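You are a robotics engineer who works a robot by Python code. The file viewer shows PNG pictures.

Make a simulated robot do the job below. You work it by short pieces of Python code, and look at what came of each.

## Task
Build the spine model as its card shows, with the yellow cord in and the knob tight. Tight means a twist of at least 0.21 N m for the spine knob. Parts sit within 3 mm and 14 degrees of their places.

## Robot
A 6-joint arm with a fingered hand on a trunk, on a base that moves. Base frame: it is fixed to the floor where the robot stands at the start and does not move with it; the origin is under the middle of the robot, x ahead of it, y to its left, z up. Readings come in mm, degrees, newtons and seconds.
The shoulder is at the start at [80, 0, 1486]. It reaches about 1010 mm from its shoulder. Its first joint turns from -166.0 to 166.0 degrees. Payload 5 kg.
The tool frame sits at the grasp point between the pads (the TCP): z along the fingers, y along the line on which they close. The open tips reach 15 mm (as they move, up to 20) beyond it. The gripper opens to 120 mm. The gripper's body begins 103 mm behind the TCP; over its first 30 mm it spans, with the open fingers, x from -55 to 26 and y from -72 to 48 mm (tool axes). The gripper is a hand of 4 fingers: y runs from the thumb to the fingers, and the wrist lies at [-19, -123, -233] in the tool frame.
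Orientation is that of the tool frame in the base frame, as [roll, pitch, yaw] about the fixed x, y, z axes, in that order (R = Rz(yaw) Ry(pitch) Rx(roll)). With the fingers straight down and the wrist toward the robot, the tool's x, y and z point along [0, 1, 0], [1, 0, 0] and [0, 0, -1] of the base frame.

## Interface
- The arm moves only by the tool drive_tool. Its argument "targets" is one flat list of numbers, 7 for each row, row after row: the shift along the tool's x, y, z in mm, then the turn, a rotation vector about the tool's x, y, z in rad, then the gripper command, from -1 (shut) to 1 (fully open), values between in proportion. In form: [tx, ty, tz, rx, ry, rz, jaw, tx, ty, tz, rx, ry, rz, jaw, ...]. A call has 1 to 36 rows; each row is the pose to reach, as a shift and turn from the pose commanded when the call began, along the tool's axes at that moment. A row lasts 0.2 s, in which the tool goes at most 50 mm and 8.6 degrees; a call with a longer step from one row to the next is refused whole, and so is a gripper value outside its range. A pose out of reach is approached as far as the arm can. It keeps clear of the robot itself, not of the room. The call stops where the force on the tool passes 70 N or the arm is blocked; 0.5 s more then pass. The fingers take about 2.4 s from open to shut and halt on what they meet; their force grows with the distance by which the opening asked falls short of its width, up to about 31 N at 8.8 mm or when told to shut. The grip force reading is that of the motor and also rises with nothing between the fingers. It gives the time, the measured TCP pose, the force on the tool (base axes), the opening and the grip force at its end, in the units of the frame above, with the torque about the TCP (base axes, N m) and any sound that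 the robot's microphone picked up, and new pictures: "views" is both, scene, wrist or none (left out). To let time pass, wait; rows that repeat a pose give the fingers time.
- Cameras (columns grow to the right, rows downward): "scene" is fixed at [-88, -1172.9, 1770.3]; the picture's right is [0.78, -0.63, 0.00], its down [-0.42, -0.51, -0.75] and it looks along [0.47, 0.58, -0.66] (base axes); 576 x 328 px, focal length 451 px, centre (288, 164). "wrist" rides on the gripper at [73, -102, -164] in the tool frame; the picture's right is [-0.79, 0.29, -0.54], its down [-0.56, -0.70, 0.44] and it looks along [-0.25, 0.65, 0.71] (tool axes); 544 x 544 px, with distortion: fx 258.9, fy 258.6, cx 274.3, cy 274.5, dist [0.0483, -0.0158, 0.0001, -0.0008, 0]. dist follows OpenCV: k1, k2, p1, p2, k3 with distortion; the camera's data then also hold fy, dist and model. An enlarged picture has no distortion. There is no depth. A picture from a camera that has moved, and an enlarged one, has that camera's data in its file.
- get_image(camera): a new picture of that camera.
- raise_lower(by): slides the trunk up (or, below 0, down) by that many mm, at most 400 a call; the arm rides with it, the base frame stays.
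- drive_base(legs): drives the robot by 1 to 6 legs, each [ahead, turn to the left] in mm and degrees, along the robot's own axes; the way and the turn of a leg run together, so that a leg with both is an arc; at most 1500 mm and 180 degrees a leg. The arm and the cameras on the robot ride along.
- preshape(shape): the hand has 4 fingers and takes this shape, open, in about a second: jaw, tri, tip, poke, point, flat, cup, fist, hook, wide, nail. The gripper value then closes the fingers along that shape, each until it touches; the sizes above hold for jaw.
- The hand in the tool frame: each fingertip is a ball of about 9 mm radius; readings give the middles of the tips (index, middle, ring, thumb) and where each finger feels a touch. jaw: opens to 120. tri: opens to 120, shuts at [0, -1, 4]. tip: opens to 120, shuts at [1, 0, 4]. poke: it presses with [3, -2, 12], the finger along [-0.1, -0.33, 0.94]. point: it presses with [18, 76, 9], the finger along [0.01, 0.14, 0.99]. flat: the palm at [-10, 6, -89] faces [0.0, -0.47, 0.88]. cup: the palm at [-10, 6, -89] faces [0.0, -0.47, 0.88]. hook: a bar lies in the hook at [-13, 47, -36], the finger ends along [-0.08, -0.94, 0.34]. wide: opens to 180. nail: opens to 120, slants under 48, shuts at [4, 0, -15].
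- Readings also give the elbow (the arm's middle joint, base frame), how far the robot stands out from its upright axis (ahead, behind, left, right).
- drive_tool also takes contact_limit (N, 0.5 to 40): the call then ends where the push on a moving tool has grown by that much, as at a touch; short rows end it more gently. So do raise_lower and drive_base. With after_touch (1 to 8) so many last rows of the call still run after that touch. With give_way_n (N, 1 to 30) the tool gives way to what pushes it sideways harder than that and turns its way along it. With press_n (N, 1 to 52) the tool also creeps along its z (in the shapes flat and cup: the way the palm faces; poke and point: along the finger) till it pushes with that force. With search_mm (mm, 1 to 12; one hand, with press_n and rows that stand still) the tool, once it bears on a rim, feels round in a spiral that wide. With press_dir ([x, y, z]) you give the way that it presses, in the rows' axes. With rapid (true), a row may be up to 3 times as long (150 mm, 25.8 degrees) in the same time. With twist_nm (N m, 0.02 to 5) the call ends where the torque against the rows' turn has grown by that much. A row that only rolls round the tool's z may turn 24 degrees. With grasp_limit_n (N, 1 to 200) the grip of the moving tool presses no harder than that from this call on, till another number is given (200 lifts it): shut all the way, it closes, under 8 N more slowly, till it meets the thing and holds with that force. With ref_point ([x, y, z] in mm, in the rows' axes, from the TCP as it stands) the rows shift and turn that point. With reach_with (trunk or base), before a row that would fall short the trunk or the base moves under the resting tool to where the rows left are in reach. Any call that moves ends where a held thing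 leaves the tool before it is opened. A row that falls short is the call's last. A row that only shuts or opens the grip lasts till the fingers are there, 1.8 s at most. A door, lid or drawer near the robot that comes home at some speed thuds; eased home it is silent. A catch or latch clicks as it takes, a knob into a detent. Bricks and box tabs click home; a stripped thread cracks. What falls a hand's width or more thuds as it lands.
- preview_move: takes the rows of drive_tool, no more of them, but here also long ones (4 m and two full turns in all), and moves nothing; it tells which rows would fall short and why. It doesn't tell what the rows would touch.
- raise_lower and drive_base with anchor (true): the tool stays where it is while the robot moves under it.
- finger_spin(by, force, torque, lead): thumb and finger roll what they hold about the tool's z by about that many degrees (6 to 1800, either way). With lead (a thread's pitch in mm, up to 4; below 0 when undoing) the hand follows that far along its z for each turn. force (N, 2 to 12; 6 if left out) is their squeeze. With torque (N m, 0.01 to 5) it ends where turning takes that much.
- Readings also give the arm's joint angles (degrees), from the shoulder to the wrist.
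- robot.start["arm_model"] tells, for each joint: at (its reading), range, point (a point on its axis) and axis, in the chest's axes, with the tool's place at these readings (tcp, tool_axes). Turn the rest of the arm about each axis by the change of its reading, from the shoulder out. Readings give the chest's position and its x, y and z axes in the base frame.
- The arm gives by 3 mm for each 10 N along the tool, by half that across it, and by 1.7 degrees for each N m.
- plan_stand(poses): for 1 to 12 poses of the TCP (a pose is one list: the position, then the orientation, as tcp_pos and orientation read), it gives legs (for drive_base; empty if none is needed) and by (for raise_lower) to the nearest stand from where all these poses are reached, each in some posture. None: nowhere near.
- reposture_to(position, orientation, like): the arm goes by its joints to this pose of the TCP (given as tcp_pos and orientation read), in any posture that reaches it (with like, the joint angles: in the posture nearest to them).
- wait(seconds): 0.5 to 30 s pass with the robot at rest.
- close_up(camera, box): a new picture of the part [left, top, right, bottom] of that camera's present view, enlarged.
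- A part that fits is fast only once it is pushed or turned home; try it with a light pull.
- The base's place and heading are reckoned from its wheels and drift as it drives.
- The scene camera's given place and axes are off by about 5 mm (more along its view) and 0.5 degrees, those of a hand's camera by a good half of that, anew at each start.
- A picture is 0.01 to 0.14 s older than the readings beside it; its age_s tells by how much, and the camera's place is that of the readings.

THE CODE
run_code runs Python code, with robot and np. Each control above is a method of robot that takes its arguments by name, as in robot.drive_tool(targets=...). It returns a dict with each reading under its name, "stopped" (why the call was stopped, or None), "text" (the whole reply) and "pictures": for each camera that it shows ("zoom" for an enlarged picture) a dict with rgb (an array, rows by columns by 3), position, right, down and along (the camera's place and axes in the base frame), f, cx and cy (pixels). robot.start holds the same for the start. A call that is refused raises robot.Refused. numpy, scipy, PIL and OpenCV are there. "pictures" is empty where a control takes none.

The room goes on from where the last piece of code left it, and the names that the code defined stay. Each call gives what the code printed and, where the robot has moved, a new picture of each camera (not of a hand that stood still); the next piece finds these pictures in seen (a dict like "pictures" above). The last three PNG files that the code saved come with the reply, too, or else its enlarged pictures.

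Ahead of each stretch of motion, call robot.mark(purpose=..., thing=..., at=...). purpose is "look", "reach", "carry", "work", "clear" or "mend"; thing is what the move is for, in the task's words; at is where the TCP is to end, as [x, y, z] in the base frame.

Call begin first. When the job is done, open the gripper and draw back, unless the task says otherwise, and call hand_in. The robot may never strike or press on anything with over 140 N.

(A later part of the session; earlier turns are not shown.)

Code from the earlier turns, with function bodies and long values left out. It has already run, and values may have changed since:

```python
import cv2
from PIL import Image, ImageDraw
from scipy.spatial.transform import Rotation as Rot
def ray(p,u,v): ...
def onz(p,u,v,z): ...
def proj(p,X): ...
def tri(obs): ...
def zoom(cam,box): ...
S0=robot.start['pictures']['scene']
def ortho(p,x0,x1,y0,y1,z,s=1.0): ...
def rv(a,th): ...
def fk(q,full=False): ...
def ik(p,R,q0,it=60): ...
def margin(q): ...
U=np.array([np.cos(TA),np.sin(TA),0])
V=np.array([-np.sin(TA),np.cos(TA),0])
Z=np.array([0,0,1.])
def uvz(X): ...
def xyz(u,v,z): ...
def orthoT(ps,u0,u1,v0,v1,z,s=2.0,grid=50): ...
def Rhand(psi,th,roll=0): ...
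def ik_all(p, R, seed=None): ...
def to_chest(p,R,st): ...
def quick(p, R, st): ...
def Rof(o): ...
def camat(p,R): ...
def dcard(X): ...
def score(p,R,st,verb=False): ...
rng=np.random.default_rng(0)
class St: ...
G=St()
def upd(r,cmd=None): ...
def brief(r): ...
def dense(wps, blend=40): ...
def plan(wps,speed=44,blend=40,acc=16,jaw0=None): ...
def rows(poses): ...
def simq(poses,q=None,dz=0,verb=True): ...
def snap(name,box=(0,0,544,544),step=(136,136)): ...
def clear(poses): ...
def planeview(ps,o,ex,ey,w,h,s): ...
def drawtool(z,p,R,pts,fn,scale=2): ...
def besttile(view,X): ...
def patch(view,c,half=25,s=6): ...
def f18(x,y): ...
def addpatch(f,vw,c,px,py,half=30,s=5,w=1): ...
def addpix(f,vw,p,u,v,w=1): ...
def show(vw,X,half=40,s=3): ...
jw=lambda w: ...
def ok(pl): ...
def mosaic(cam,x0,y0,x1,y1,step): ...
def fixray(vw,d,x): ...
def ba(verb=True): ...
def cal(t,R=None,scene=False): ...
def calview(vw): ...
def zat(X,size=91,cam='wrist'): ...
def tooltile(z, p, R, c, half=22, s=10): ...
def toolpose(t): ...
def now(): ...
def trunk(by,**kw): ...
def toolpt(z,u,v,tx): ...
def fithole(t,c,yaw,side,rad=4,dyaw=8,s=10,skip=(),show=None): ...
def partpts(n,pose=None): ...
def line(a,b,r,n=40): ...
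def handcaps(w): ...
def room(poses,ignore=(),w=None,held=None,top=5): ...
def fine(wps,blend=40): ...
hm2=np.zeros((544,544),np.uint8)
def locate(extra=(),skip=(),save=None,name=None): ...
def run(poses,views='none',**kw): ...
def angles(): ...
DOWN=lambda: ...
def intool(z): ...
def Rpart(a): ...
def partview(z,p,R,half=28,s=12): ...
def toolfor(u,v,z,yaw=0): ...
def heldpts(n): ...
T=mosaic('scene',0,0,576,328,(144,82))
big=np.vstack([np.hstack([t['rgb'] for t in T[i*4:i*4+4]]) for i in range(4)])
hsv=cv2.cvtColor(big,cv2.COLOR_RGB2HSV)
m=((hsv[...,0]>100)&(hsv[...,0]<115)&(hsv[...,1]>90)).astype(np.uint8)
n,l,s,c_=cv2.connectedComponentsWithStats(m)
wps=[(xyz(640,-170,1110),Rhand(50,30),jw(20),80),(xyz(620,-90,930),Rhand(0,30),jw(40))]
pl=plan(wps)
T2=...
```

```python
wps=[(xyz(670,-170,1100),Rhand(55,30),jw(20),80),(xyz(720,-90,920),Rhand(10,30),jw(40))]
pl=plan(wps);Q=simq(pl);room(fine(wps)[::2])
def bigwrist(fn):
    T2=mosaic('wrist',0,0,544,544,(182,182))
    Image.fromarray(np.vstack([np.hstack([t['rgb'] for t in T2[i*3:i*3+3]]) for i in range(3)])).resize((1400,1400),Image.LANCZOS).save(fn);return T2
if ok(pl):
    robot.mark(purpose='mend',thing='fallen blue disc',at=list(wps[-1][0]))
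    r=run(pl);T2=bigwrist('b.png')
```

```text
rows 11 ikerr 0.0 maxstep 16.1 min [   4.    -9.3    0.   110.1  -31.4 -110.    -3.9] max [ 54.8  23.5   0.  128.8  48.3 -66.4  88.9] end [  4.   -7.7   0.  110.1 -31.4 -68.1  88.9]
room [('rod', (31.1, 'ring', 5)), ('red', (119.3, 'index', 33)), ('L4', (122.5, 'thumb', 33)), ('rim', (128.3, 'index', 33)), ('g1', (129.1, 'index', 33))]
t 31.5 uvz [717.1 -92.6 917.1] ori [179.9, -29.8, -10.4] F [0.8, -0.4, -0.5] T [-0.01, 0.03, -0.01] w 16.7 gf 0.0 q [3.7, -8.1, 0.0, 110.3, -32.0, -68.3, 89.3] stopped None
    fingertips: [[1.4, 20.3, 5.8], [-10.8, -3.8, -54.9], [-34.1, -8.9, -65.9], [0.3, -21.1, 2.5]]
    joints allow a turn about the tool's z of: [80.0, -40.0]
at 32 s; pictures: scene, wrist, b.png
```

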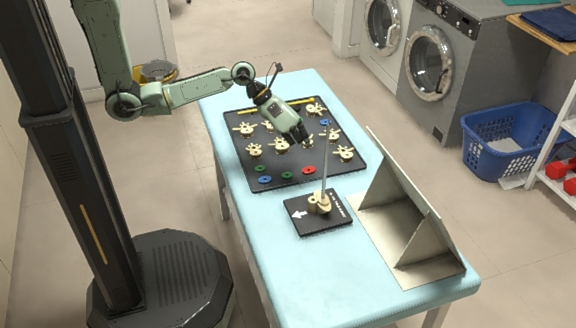

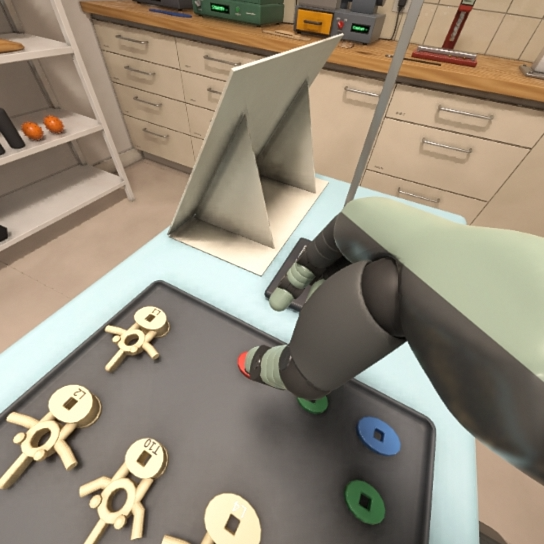

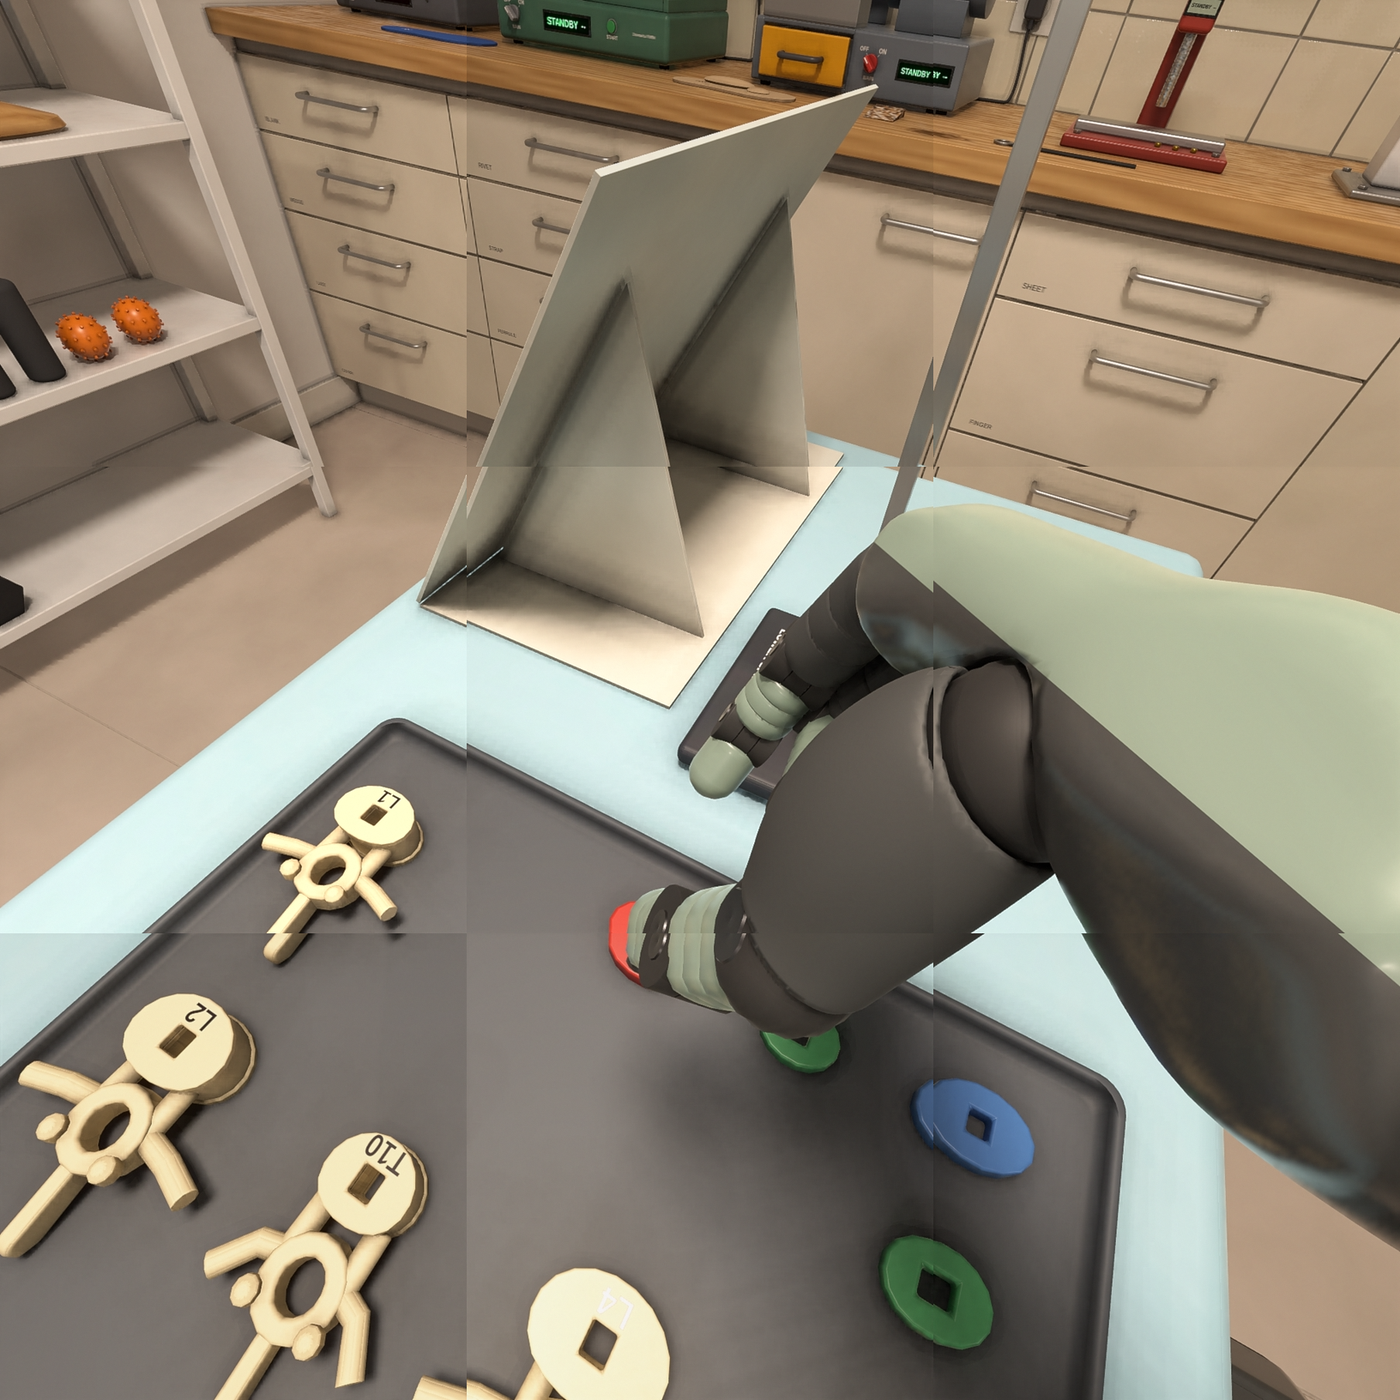

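```python
def bigscene(fn):
    T=mosaic('scene',0,0,576,328,(144,82))
    big=np.vstack([np.hstack([t['rgb'] for t in T[i*4:i*4+4]]) for i in range(4)])
    Image.fromarray(big).resize((1728,984),Image.LANCZOS).save(fn)
    hsv=cv2.cvtColor(big,cv2.COLOR_RGB2HSV);m=((hsv[...,0]>98)&(hsv[...,0]<118)&(hsv[...,1]>70)&(hsv[...,2]>30)).astype(np.uint8)
    n,l,s,c_=cv2.connectedComponentsWithStats(m);print([(tuple((c_[i]/4).round().tolist()),int(s[i,4])) for i in range(1,n) if s[i,4]>6 and not(c_[i][0]/4>455 and c_[i][1]/4<185)])
bigscene('a.png')
c_=cal(S0,scene=True)
for n,(u,v) in dict(floorbottom=(255,327),left=(10,327),left2=(15,230),r1=(576,327),r2=(480,275),r3=(370,128),r4=(315,68),tl=(197,90),wall=(100,110)).items(): print(n,uvz(onz(c_,u,v,0)))
```

```text
[((324.0, 122.0), 727), ((330.0, 122.0), 108), ((265.0, 180.0), 1438)]
floorbottom [ 505.9 -159.4    0. ]
left [-476.1  167.6    0. ]
left2 [-516.6  742.3    0. ]
r1 [1798.6 -589.8    0. ]
r2 [1573.8 -239.6    0. ]
r3 [1598.4  960.8    0. ]
r4 [1539.4 1813.7    0. ]
tl [ 598.  1781.7    0. ]
wall [ -82.9 1734.1    0. ]
at 32 s; pictures: a.png
```

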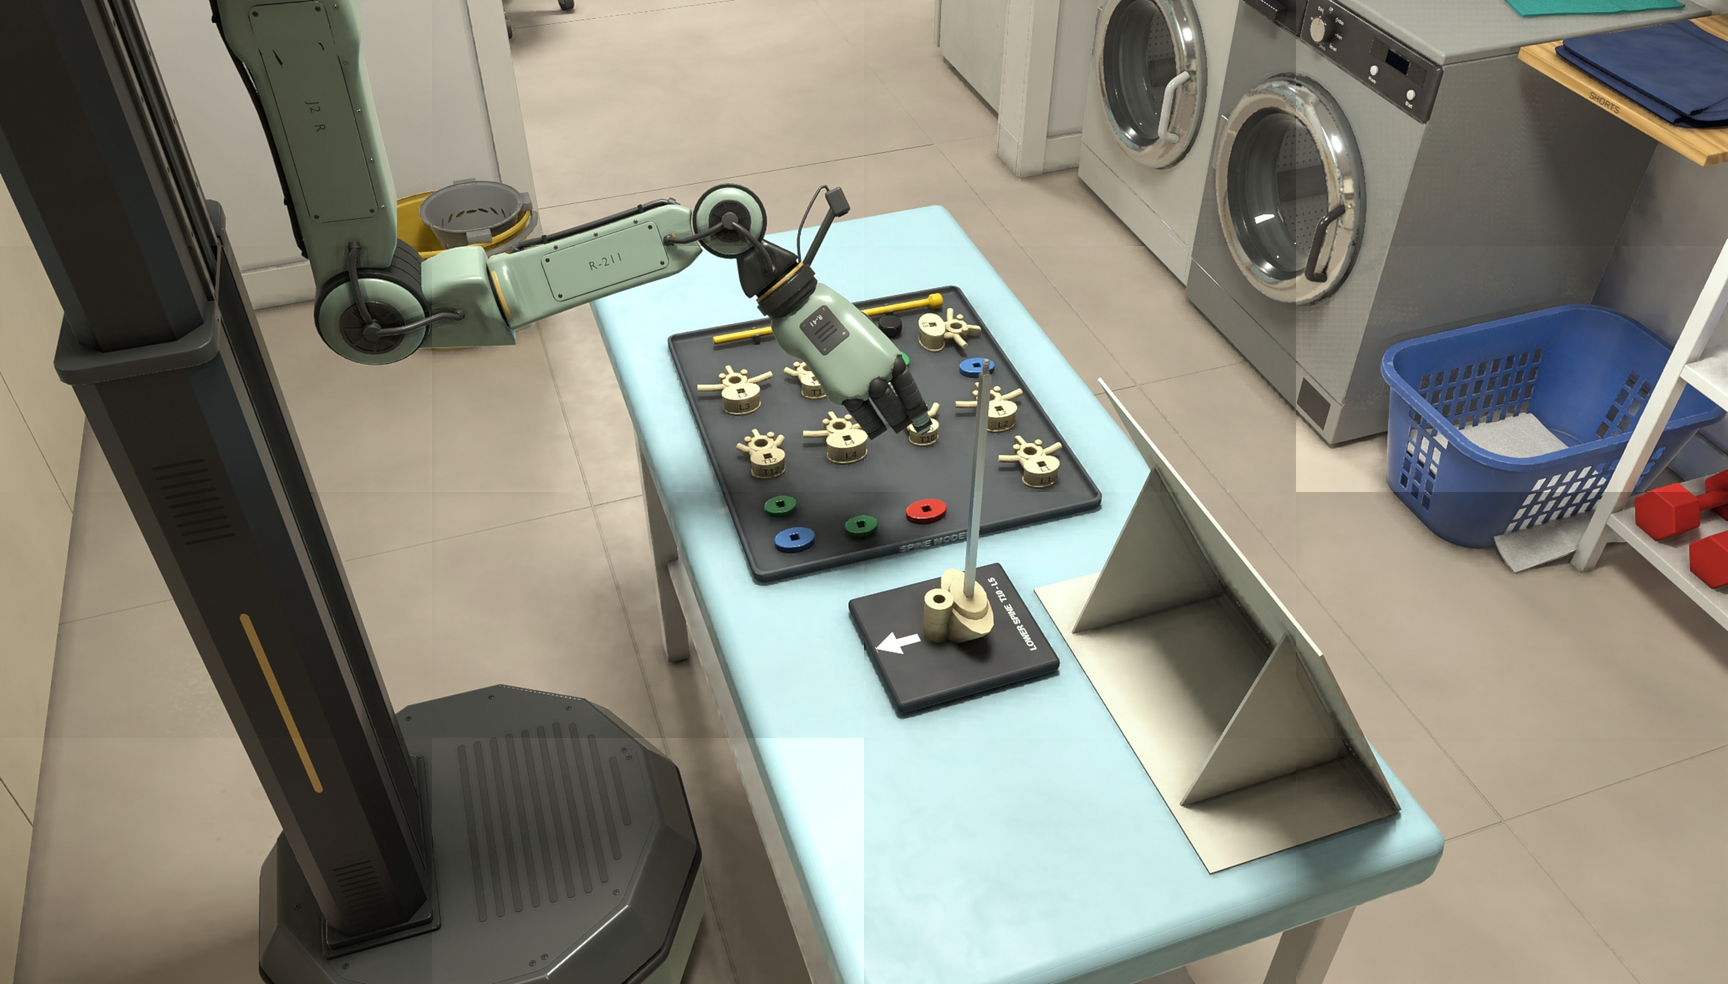

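```python
fl=np.array([xyz(u,v,0) for u in np.arange(-400,901,100) for v in np.arange(-1200,-99,100)]);flu=np.c_[fl@U,fl@V]
wt=np.exp(-((flu[:,0]-330)/380)**2/2-((flu[:,1]+520)/380)**2/2)
def floorvis(c,pts=fl):
    d=pts-c['position'];zc=d@c['along'];uv=proj(c,pts);inn=(zc>.55*np.linalg.norm(d,axis=1))&(uv.min(1)>3)&(uv.max(1)<540)
    iu=np.clip(uv.astype(int),0,543);inn&=hm2[iu[:,1],iu[:,0]]==0
    for zz,(u0,u1,v0_,v1_) in((770,(470,1010,-650,510)),(220,(535,950,-580,450)),(200,(-130,470,-300,360))):
        X=c['position']+d*((zz-c['position'][2])/d[:,2])[:,None];inn&=~((X@U>u0)&(X@U<u1)&(X@V>v0_)&(X@V<v1_)&(c['position'][2]>zz))
    return inn
st=(163.5,30,-.5,1485);cand=[]
for i in range(6000):
    a=(rng.uniform(-40,110),rng.uniform(-45,45),rng.uniform(-45,45));R=Rhand(*a);p=xyz(rng.uniform(200,520),rng.uniform(-550,-200),rng.uniform(900,1100))
    D,pi,ez=quick(p,R,st)
    if pi is None or not(25<pi<108) or D>720 or D<450: continue
    cand.append(((floorvis(camat(p,R))*wt).sum()/wt.sum()-1e-4*np.linalg.norm(p-G.p)-3e-2*Rot.from_matrix(R.T@G.R).magnitude(),uvz(p).round(),np.round(a),p,R))
cand.sort(key=lambda c:-c[0])
for c in cand[:8]: print(round(c[0],2),c[1],c[2],quick(c[3],c[4],st))
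```

```text
code45:6: RuntimeWarning: invalid value encountered in cast
  iu=np.clip(uv.astype(int),0,543);inn&=hm2[iu[:,1],iu[:,0]]==0
0.66 [ 218. -525.  953.] [ 58. -27.  30.] (np.float64(559.9150292048414), np.float64(89.9350297840169), np.float64(1106.2948769105456))
0.64 [ 244. -450.  966.] [ 52. -21.  14.] (np.float64(473.0683671163886), np.float64(90.1465183947175), np.float64(1082.142249836629))
0.64 [ 206. -484.  959.] [ 42. -16.  12.] (np.float64(512.2127604114261), np.float64(89.2762664581545), np.float64(1091.074689972344))
0.63 [ 236. -505.  903.] [ 74. -29.  44.] (np.float64(577.9654534997096), np.float64(84.72727188366255), np.float64(1095.9713236215073))
0.63 [ 221. -526. 1017.] [ 62. -26.  25.] (np.float64(518.8092086167958), np.float64(98.0816177731703), np.float64(1110.8992690345822))
0.62 [ 204. -459.  917.] [ 84. -24.  28.] (np.float64(521.7081302730447), np.float64(91.67431863118846), np.float64(1084.734442697828))
0.62 [ 257. -339.  907.] [-29.  -5.  18.] (np.float64(459.3922561731814), np.float64(97.88388973075813), np.float64(1075.9857189736842))
0.61 [ 221. -540.  991.] [ -3. -21.  28.] (np.float64(617.287851661402), np.float64(102.52151542163992), np.float64(1153.955236659561))
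at 32 s; pictures: none, as the robot has not moved
```

```python
wps=[(xyz(560,-220,930),Rhand(30,5,5),jw(40),120),(xyz(250,-480,950),Rhand(50,-20,18),jw(40))]
pl=plan(wps);Q=simq(pl);room(fine(wps)[::2])
def findblue(T,z=5):
    out=[]
    for t in T:
        hsv=cv2.cvtColor(t['rgb'],cv2.COLOR_RGB2HSV);m=((hsv[...,0]>98)&(hsv[...,0]<118)&(hsv[...,1]>70)&(hsv[...,2]>25)).astype(np.uint8)
        n,l,s,c_=cv2.connectedComponentsWithStats(m)
        for i in range(1,n):
            if s[i,4]>25: X=onz(cal(t),*(c_[i]+.5),z);out.append(X);print('blue',uvz(X),s[i,4])
    return out
if ok(pl):
    robot.mark(purpose='mend',thing='fallen blue disc',at=list(wps[-1][0]))
    r=run(pl);T2=bigwrist('b.png');B=findblue(T2)
```

```text
rows 16 ikerr 0.0001 maxstep 14.4 min [  6.1 -11.8   0.  105.5 -29.3 -91.  -57.3] max [ 88.7  10.1   0.  123.5   4.5 -68.7  83.9] end [ 88.7  10.1   0.  105.5   4.4 -90.1 -57.3]
room [('rod', (87.9, 'index', 9)), ('red', (119.6, 'index', 0)), ('L4', (124.0, 'thumb', 0)), ('g1', (124.5, 'thumb', 3)), ('rim', (124.9, 'index', 4))]
t 35.4 uvz [ 250.  -480.7  947.8] ori [-161.1, 18.9, 36.1] F [0.1, -0.1, -0.7] T [0.01, 0.03, 0.0] w 38.9 gf 0.0 q [88.8, 10.1, 0.0, 105.2, 4.6, -89.8, -57.2] stopped None
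    fingertips: [[-0.1, 29.5, 5.1], [-10.8, -3.8, -54.9], [-34.1, -8.9, -65.9], [0.1, -30.2, 3.4]]
    joints allow a turn about the tool's z of: [150.0, -50.0]
blue [ 747.2 -411.7    5. ] 19984
blue [ 188.4 -492.4    5. ] 758
at 35 s; pictures: scene, wrist, b.png
```

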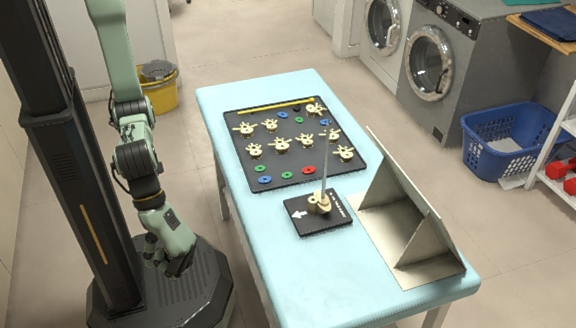

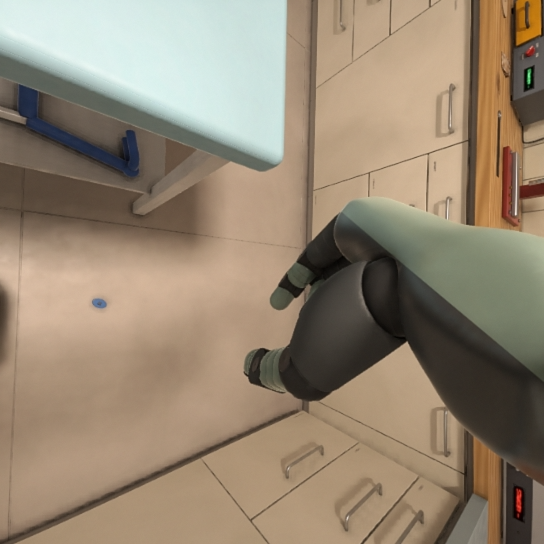

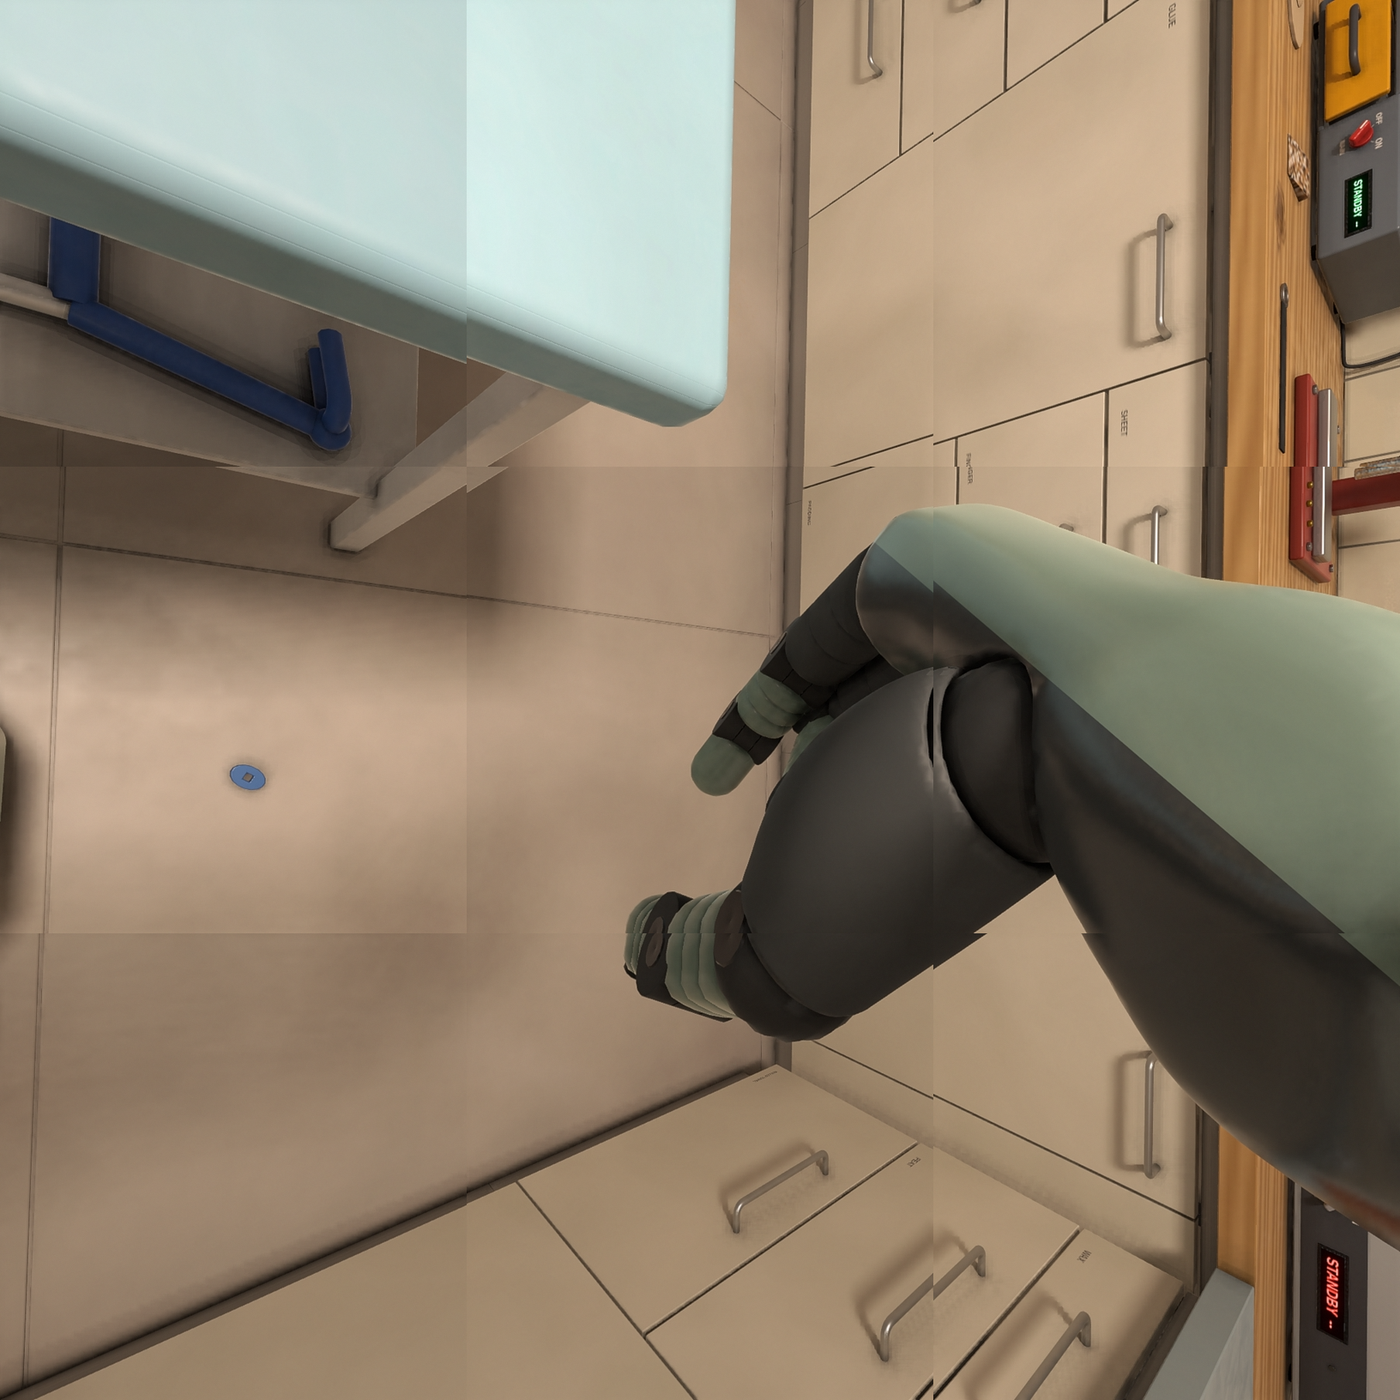

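```python
now();zf=zat(B[1]);Image.fromarray(orthoT(zf,188-40,188+40,-492-40,-492+40,10,8,10)).save('a.png')
robot.mark(purpose='mend',thing='fallen blue disc',at=list(xyz(188,-492,15)))
c0=G.cmd;r=robot.preshape(shape='nail');upd(r,c0);brief(r);G.jaw=1
```

```text
cmd [ 250. -480.  950.] read [ 250.  -480.7  947.8] cam [ 251.8 -482.2  948.7] rot cam-cmd [-0.02, -0.23, -0.06]
t 36.3 uvz [ 251.5 -480.7  948.5] ori [-160.6, 19.0, 36.2] F [0.2, 0.0, -0.7] T [0.02, -0.02, 0.02] w 109.5 gf 0.0 q [88.5, 10.2, 0.0, 105.3, 4.1, -90.2, -57.2] stopped None
    fingertips: [[-0.3, 68.4, 3.1], [-10.8, -3.8, -54.9], [-34.1, -8.9, -65.9], [-0.3, -69.3, 2.9]]
at 36 s; pictures: scene, wrist, a.png
```

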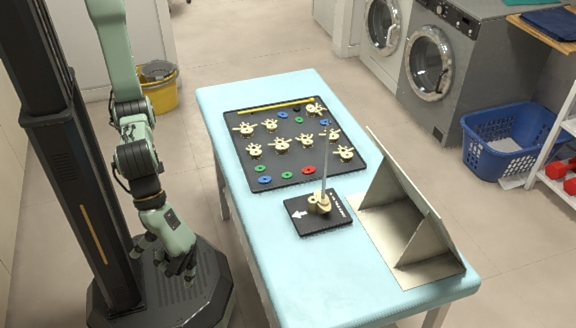

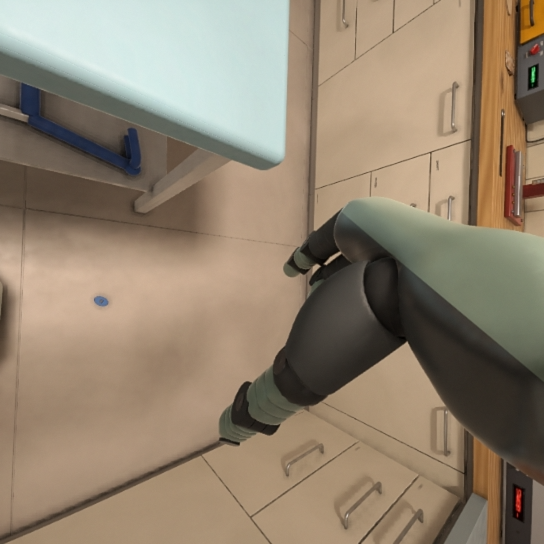

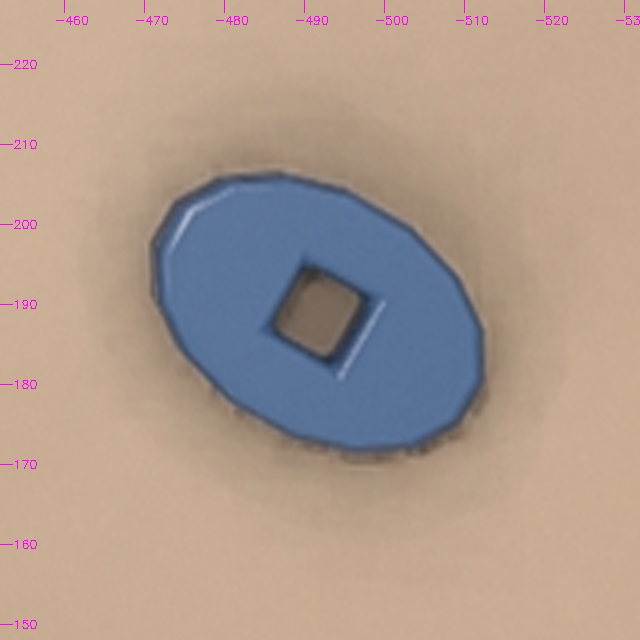

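```python
Rg=Rhand(-119,30)
wps=[(xyz(235,-490,890),Rhand(-35,10,5),jw(40),200),(xyz(188,-492,840),Rg,jw(40))]
pl=plan(wps,speed=46);Q=simq(pl)
if ok(pl+[(xyz(188,-492,770),Rg,0)]):
    r=run(pl,grasp_limit_n=200);now();print(r['elbow'],uvz(np.array(r['elbow'])))
    z1=zat(G.tp+G.tR@np.array([0,0,-5]),120);drawtool(z1,G.tp,G.tR,G.r['fingertips'],'a.png')
    z2=zat(G.tp+G.tR@np.array([0,0,-40]),96,'scene');drawtool(z2,G.tp,G.tR,G.r['fingertips'],'b.png')
```

```text
rows 25 ikerr 0.0 maxstep 10.2 min [ 75.9   1.7   0.   69.6 -45.8 -93.1 -54.8] max [ 90.6  15.1   0.  105.5   4.2 -71.2 144.1] end [ 75.9  15.1   0.   69.6 -45.5 -93.1 144.1]
t 44.0 uvz [ 187.4 -492.6  838.5] ori [179.6, -30.0, -139.0] F [-0.3, 0.0, 0.6] T [0.03, -0.04, 0.01] w 41.4 gf 0.0 q [75.8, 15.4, 0.0, 68.8, -45.8, -92.9, 144.4] stopped None
    fingertips: [[2.9, 30.0, -15.8], [-11.7, -4.1, -55.4], [-34.1, -8.9, -65.9], [1.7, -31.4, -17.5]]
    joints allow a turn about the tool's z of: [40.0, -100.0]
cmd [ 188. -492.  840.] read [ 187.4 -492.6  838.5] cam [ 187.5 -494.8  838.1] rot cam-cmd [0.08, 0.43, 0.01]
[223.3, -200.9, 1103.8] [ 279.1 -111.  1103.8]
at 44 s; pictures: scene, wrist, a.png, b.png
```

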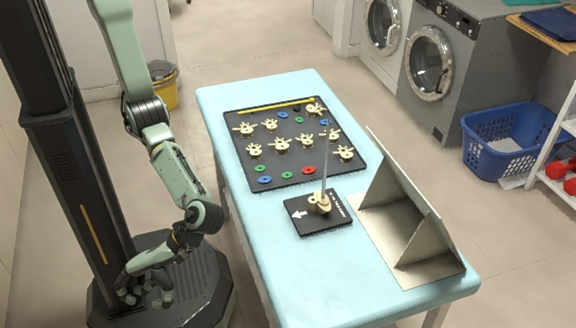

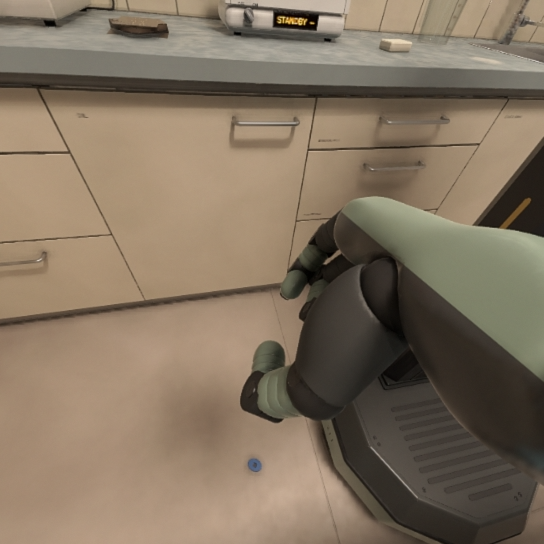

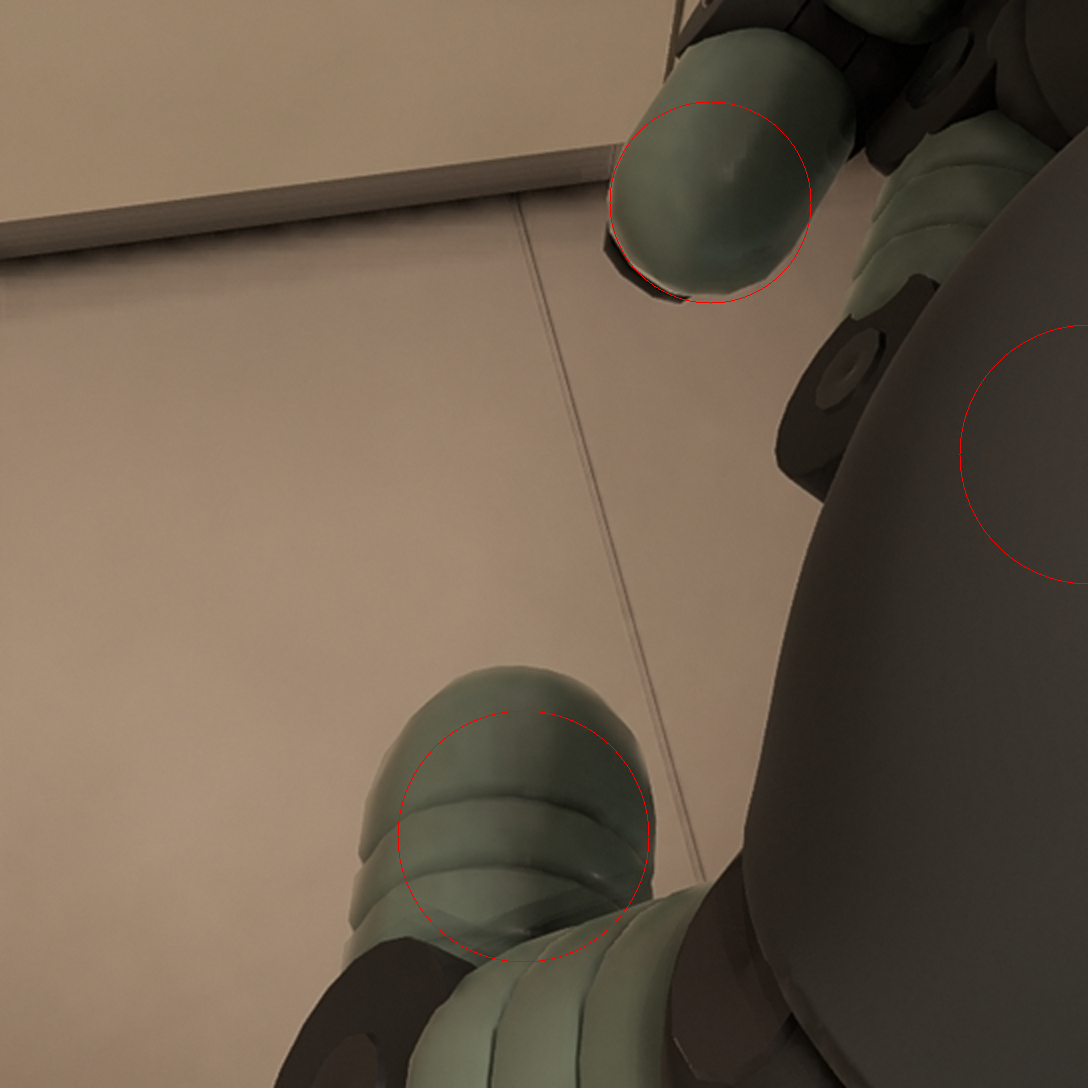

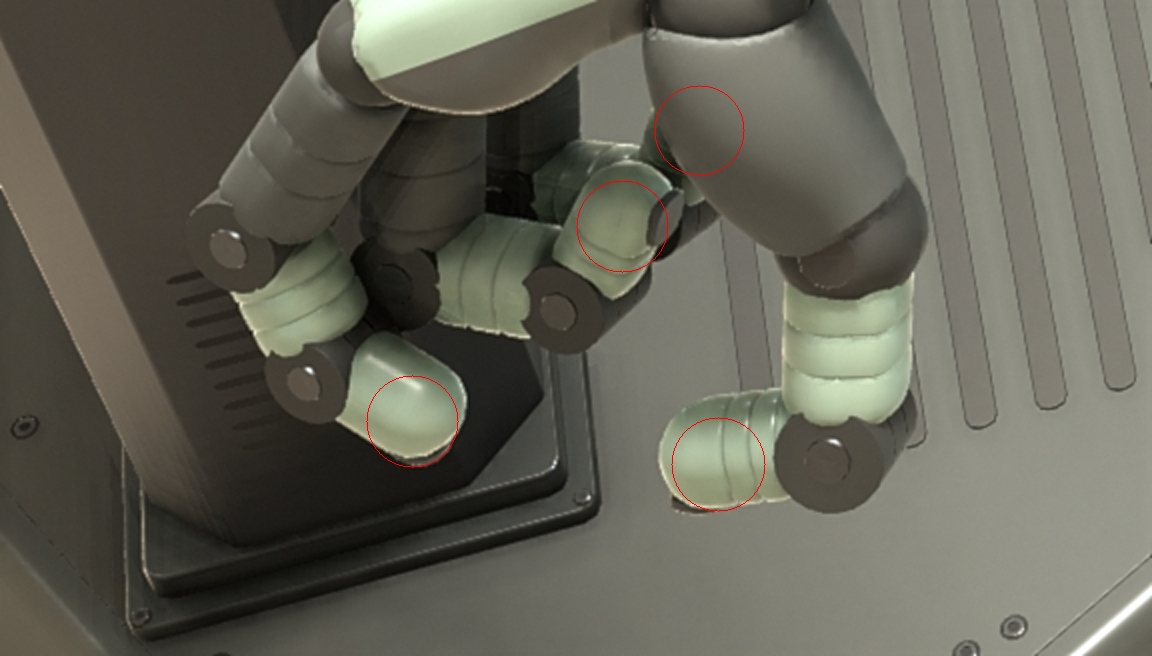

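```python
print(G.r['trunk travel left (down, up)'])
robot.mark(purpose='mend',thing='fallen blue disc',at=list(xyz(188,-492,0)))
trunk(-400);trunk(-355);now()
zf=zat(xyz(188,-492,10),110);c_,y,im=fithole(zf,(188.5,-491.5,10),-29,11.6,rad=10);print(c_,y)
Image.fromarray(orthoT(zf,188-40,188+40,-492-40,-492+40,10,8,10)).save('a.png');Image.fromarray(im).save('b.png')
```

```text
[-763.0, 77.0]
t 49.2 uvz [ 188.2 -493.9  439.2] ori [179.5, -30.0, -138.8] F [-1.1, -0.2, 0.0] T [0.0, -0.01, -0.04] w 41.4 gf 0.1 q [75.8, 15.5, 0.0, 68.4, -45.8, -92.6, 144.6] stopped None
    fingertips: [[2.9, 30.0, -15.8], [-11.7, -4.1, -55.4], [-34.1, -8.9, -65.9], [1.7, -31.4, -17.5]]
chest [ 164.5   29.3 1087.2]
t 53.4 uvz [ 187.4 -493.2  128.2] ori [179.5, -30.0, -138.8] F [-0.4, 1.2, 0.1] T [0.0, -0.01, 0.0] w 41.4 gf 0.1 q [75.8, 15.4, 0.0, 68.6, -45.8, -92.6, 144.4] stopped None
    fingertips: [[2.9, 30.0, -15.8], [-11.7, -4.1, -55.4], [-34.1, -8.9, -65.9], [1.7, -31.4, -17.5]]
    out of reach, approached as far as the arm can: row 1 (row 1: the arm would meet the robot's body; short by 43.0 mm and 0.0 degrees)
chest [164.8  29.3 774.8]
cmd [ 188.  -492.   130.3] read [ 187.4 -493.2  128.2] cam [ 186.9 -495.8  128. ] rot cam-cmd [0.22, 0.34, 0.17]
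[ 188.7 -497.1   10. ] -35.11892048131055
at 53 s; pictures: scene, wrist, a.png, b.png
```

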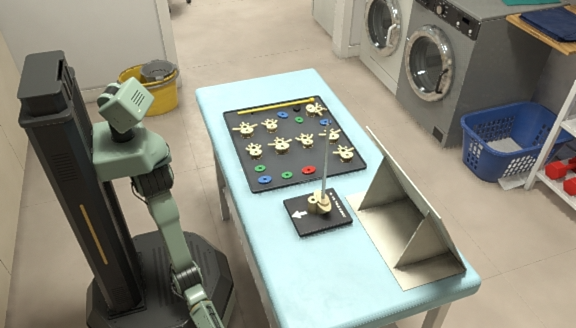

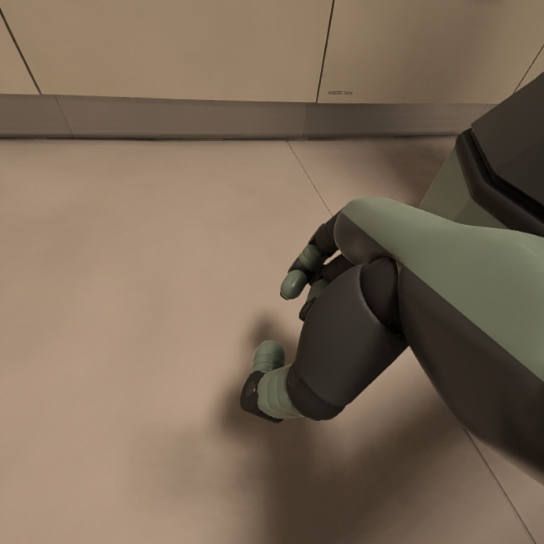

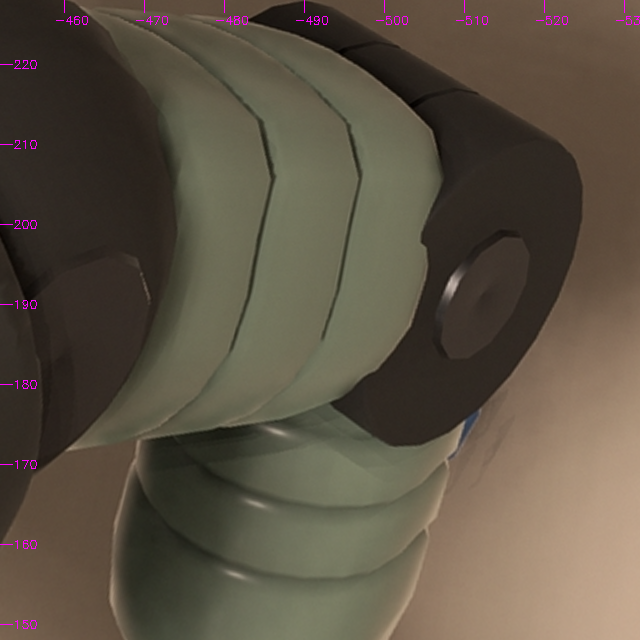

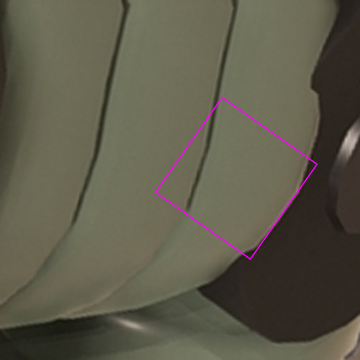

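```python
TIPN=np.array([2.3,-.7,-16.5])
def ori(R): return [float(x) for x in Rot.from_matrix(R).as_euler('xyz',degrees=True)]
def pv(p,R): return robot.preview_move(targets=rows([(p,R,G.jaw)]))['text'].split('\nfingertips')[0]
for ps_,th_ in((-119,24),(-119,12),(-119,0),(-119,-15),(-100,24),(-29,24),(-29,0),(61,0),(61,24)):
    R=Rhand(ps_,th_);p=xyz(188.5,-491.5,10.5)-R@TIPN
    s=robot.plan_stand(poses=[[float(x) for x in p]+ori(R)])
    print(ps_,th_,round(quick(p,R,(164.8,29.3,-.5,774.8))[0]),pv(p,R),'|',s['text'].replace('\n',' '))
```

```text
-119 24 760 would fall short: row 1 (row 1: the arm is stretched; short by 13.0 mm and 0.0 degrees; the last pose is in reach with the trunk moved by -50.0 mm; with reach_with the robot looks for a place from which the rows are in reach) | legs: [[0.0, 63.4], [-167.7, 0.0], [0.0, -63.4]] by: 0.0
-119 12 768 would fall short: row 1 (row 1: the arm is stretched; short by 21.0 mm and 3.0 degrees; the last pose is in reach with the trunk moved by -50.0 mm; with reach_with the robot looks for a place from which the rows are in reach) | legs: [[0.0, 63.4], [-167.7, 0.0], [0.0, -63.4]] by: 0.0
-119 0 786 would fall short: row 1 (row 1: the arm is stretched; short by 34.0 mm and 7.0 degrees; no clear posture reaches the last pose from here; with reach_with the robot looks for a place from which the rows are in reach) | legs: [[0.0, -90.0], [150.0, 0.0], [0.0, 90.0]] by: 0.0
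-119 -15 822 would fall short: row 1 (row 1: the arm is stretched; short by 50.0 mm and 16.0 degrees; no clear posture reaches the last pose from here; with reach_with the robot looks for a place from which the rows are in reach) | legs: [[0.0, 63.4], [-167.7, 0.0], [0.0, -78.4]] by: 0.0
-100 24 726 would fall short: row 1 (row 1: the arm would meet the robot's body; short by 41.0 mm and 6.0 degrees; another posture of the arm reaches the last pose; with reach_with the robot looks for a place from which the rows are in reach) | legs: [[0.0, -90.0], [75.0, 0.0], [0.0, 90.0]] by: 0.0
-29 24 686 would fall short: row 1 (row 1: the arm would meet the robot's body; short by 95.0 mm and 63.0 degrees; another posture of the arm reaches the last pose; with reach_with the robot looks for a place from which the rows are in reach) | legs: None by: None
-29 0 680 would fall short: row 1 (row 1: the arm would meet the robot's body; short by 83.0 mm and 56.0 degrees; no clear posture reaches the last pose from here; it does with the base 100.0 mm ahead and 0.0 to the left; it does with the tool turned by [-1.0, -15.0, 0.0] degrees about the base axes; with reach_with the robot looks for a place from which the rows are in reach) | legs: [[0.0, -90.0], [-75.0, 0.0], [0.0, 75.0]] by: 0.0
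61 0 749 would fall short: row 1 (row 1: the arm would meet the robot's body; short by 113.0 mm and 148.0 degrees; another posture of the arm reaches the last pose; with reach_with the robot looks for a place from which the rows are in reach) | legs: [[0.0, 33.7], [-270.4, 0.0], [0.0, -18.7]] by: 0.0
61 24 828 would fall short: row 1 (row 1: the arm would meet the robot's body; short by 109.0 mm and 144.0 degrees; no clear posture reaches the last pose from here; with reach_with the robot looks for a place from which the rows are in reach) | legs: [[0.0, 45.0], [-212.1, 0.0], [0.0, -45.0]] by: 0.0
at 53 s; pictures: scene, wrist
```

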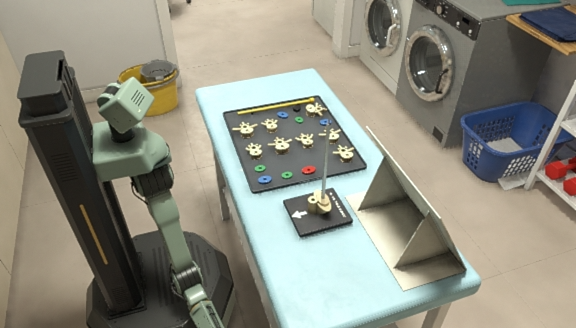

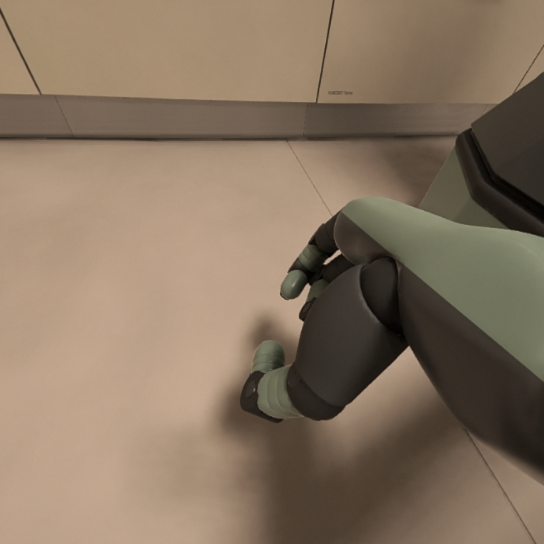

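```python
G.cmd=(G.tp.copy(),G.cmd[1])
Rg=Rhand(-119,24);pg=xyz(188.5,-491.5,10.5)-Rg@TIPN
pl=plan([(pg+Z*60,Rg,G.jaw)],speed=30,acc=12);simq(pl)
if ok(pl):
    run(pl);trunk(-38);now()
    zf=zat(xyz(188,-492,10),110);c_,y,im=fithole(zf,(188.5,-491.5,10),-29,11.6,rad=8);print(c_,y)
    Image.fromarray(orthoT(zf,188-40,188+40,-492-40,-492+40,10,8,10)).save('a.png');Image.fromarray(im).save('b.png')
    print(pv(pg-Z*4,Rg))
```

```text
rows 5 ikerr 0.0 maxstep 6.0 min [ 76.3  16.3   0.   47.4 -45.1 -91.6 144.9] max [ 77.9  22.4   0.   66.3 -42.2 -83.6 149.4] end [ 77.9  22.4   0.   47.4 -42.2 -83.6 149.4]
t 54.9 uvz [ 186.7 -492.    54.4] ori [179.9, -24.2, -139.2] F [0.4, 0.0, 0.0] T [0.01, 0.0, 0.0] w 41.4 gf 0.1 q [77.6, 21.8, 0.0, 48.0, -42.4, -83.7, 149.5] stopped None
    fingertips: [[2.9, 30.0, -15.8], [-11.7, -4.1, -55.4], [-34.1, -8.9, -65.9], [1.7, -31.4, -17.5]]
    joints allow a turn about the tool's z of: [30.0, -20.0]
t 55.8 uvz [ 185.2 -492.1   25.7] ori [179.8, -24.2, -139.0] F [0.2, -0.8, 0.6] T [0.01, 0.0, -0.01] w 41.4 gf 0.1 q [77.7, 21.7, 0.0, 48.4, -42.4, -83.8, 149.3] stopped None
    fingertips: [[2.9, 30.0, -15.8], [-11.7, -4.1, -55.4], [-34.1, -8.9, -65.9], [1.7, -31.4, -17.5]]
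    out of reach, approached as far as the arm can: row 1 (row 1: the arm would meet the robot's body; short by 9.0 mm and 0.0 degrees)
chest [164.6  28.5 745.3]
cmd [ 185.7 -495.2   25. ] read [ 185.2 -492.1   25.7] cam [ 186.7 -493.4   26.4] rot cam-cmd [-0.12, 0.23, 0.11]
[ 195.5 -492.5   10. ] -20.22167736630834
every row is in reach
at 56 s; pictures: scene, wrist, a.png, b.png
```

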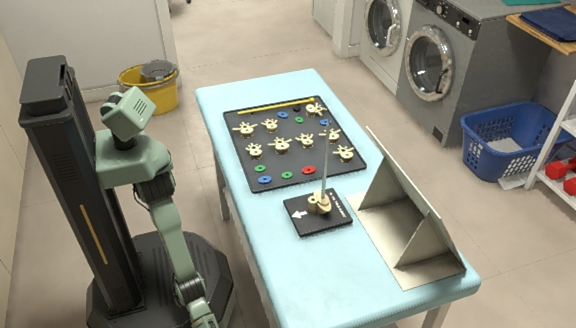

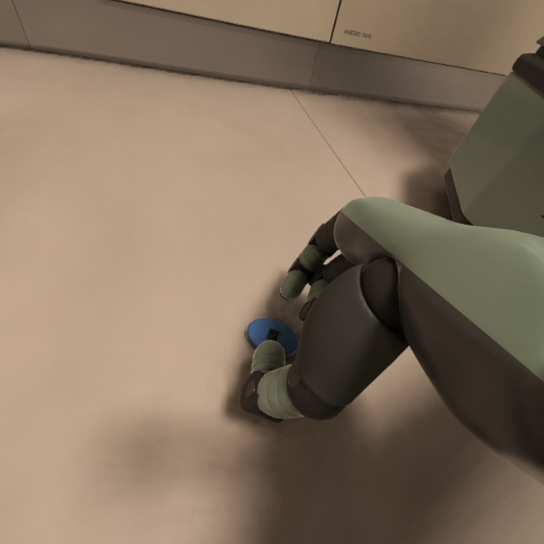

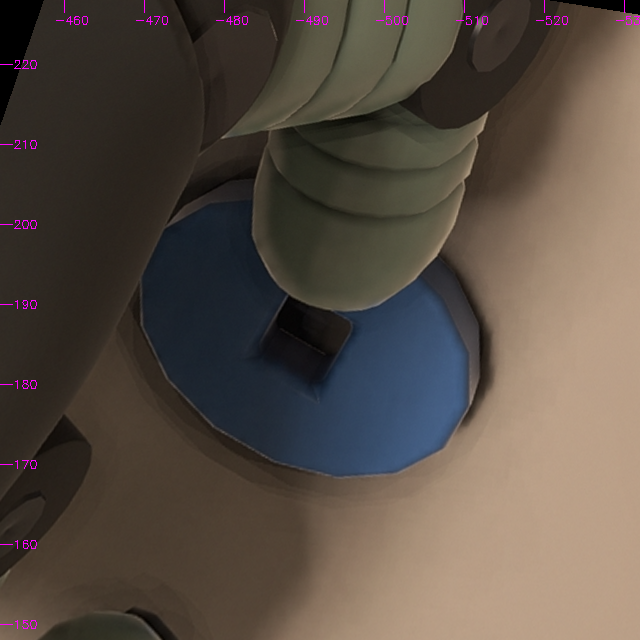

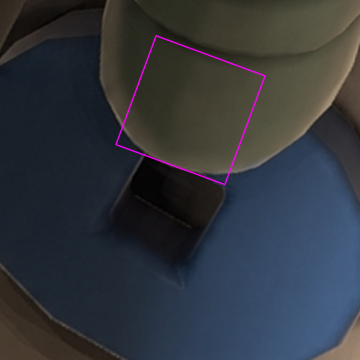

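```python
G.cmd=(G.tp.copy(),G.cmd[1])
pg=xyz(185.7,-490.1,10.5)-Rg@TIPN;j=G.jaw
pl=[(pg+Z*h,Rg,j) for h in (21,11,5,2.5)]
run(pl)
r=run([(G.cmd[0],Rg,j)]*6,press_n=2.5,press_dir=DOWN());now()
zf=zat(G.tp+G.tR@np.array([2,0,-15]));drawtool(zf,G.tp,G.tR,G.r['fingertips'],'a.png')
Image.fromarray(orthoT(zf,188-40,188+40,-492-40,-492+40,10,8,10)).save('b.png');print([uvz(G.tp+G.tR@np.array(G.r['fingertips'][k])) for k in (0,3)])
```

```text
t 56.9 uvz [ 183.  -491.8   -3.5] ori [179.8, -24.3, -139.1] F [-1.1, -0.8, 0.8] T [-0.02, 0.04, 0.04] w 41.4 gf 0.1 q [78.0, 25.3, 0.0, 37.0, -43.4, -77.9, 154.5] stopped None
    fingertips: [[2.9, 30.0, -15.8], [-11.7, -4.1, -55.4], [-34.1, -8.9, -65.9], [1.7, -31.4, -17.5]]
    joints allow a turn about the tool's z of: [30.0, 0.0]
t 58.3 uvz [ 183.2 -491.8   -3.7] ori [179.8, -24.2, -139.1] F [1.1, 1.3, 3.9] T [0.06, 0.01, 0.01] w 39.7 gf 0.1 q [78.0, 25.3, 0.0, 36.9, -43.4, -77.9, 154.5] stopped None
    mean force: [0.59, 0.95, 3.17]
    fingertips: [[3.1, 28.6, -15.4], [-11.7, -4.1, -55.4], [-34.1, -8.9, -65.9], [3.1, -29.6, -16.2]]
    touch: [[-2.5, 22.9, -6.3], -, -, [-3.1, -31.0, -6.6]]
    joints allow a turn about the tool's z of: [30.0, 0.0]
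cmd [ 183.2 -491.8   -3.7] read [ 183.2 -491.8   -3.7] cam [ 182.7 -492.6   -4.9] rot cam-cmd [-0.1, 0.17, 0.18]
[array([ 159.3, -475.8,   10.4]), array([ 210.5, -503.6,   11.1])]
at 58 s; pictures: scene, wrist, a.png, b.png
```

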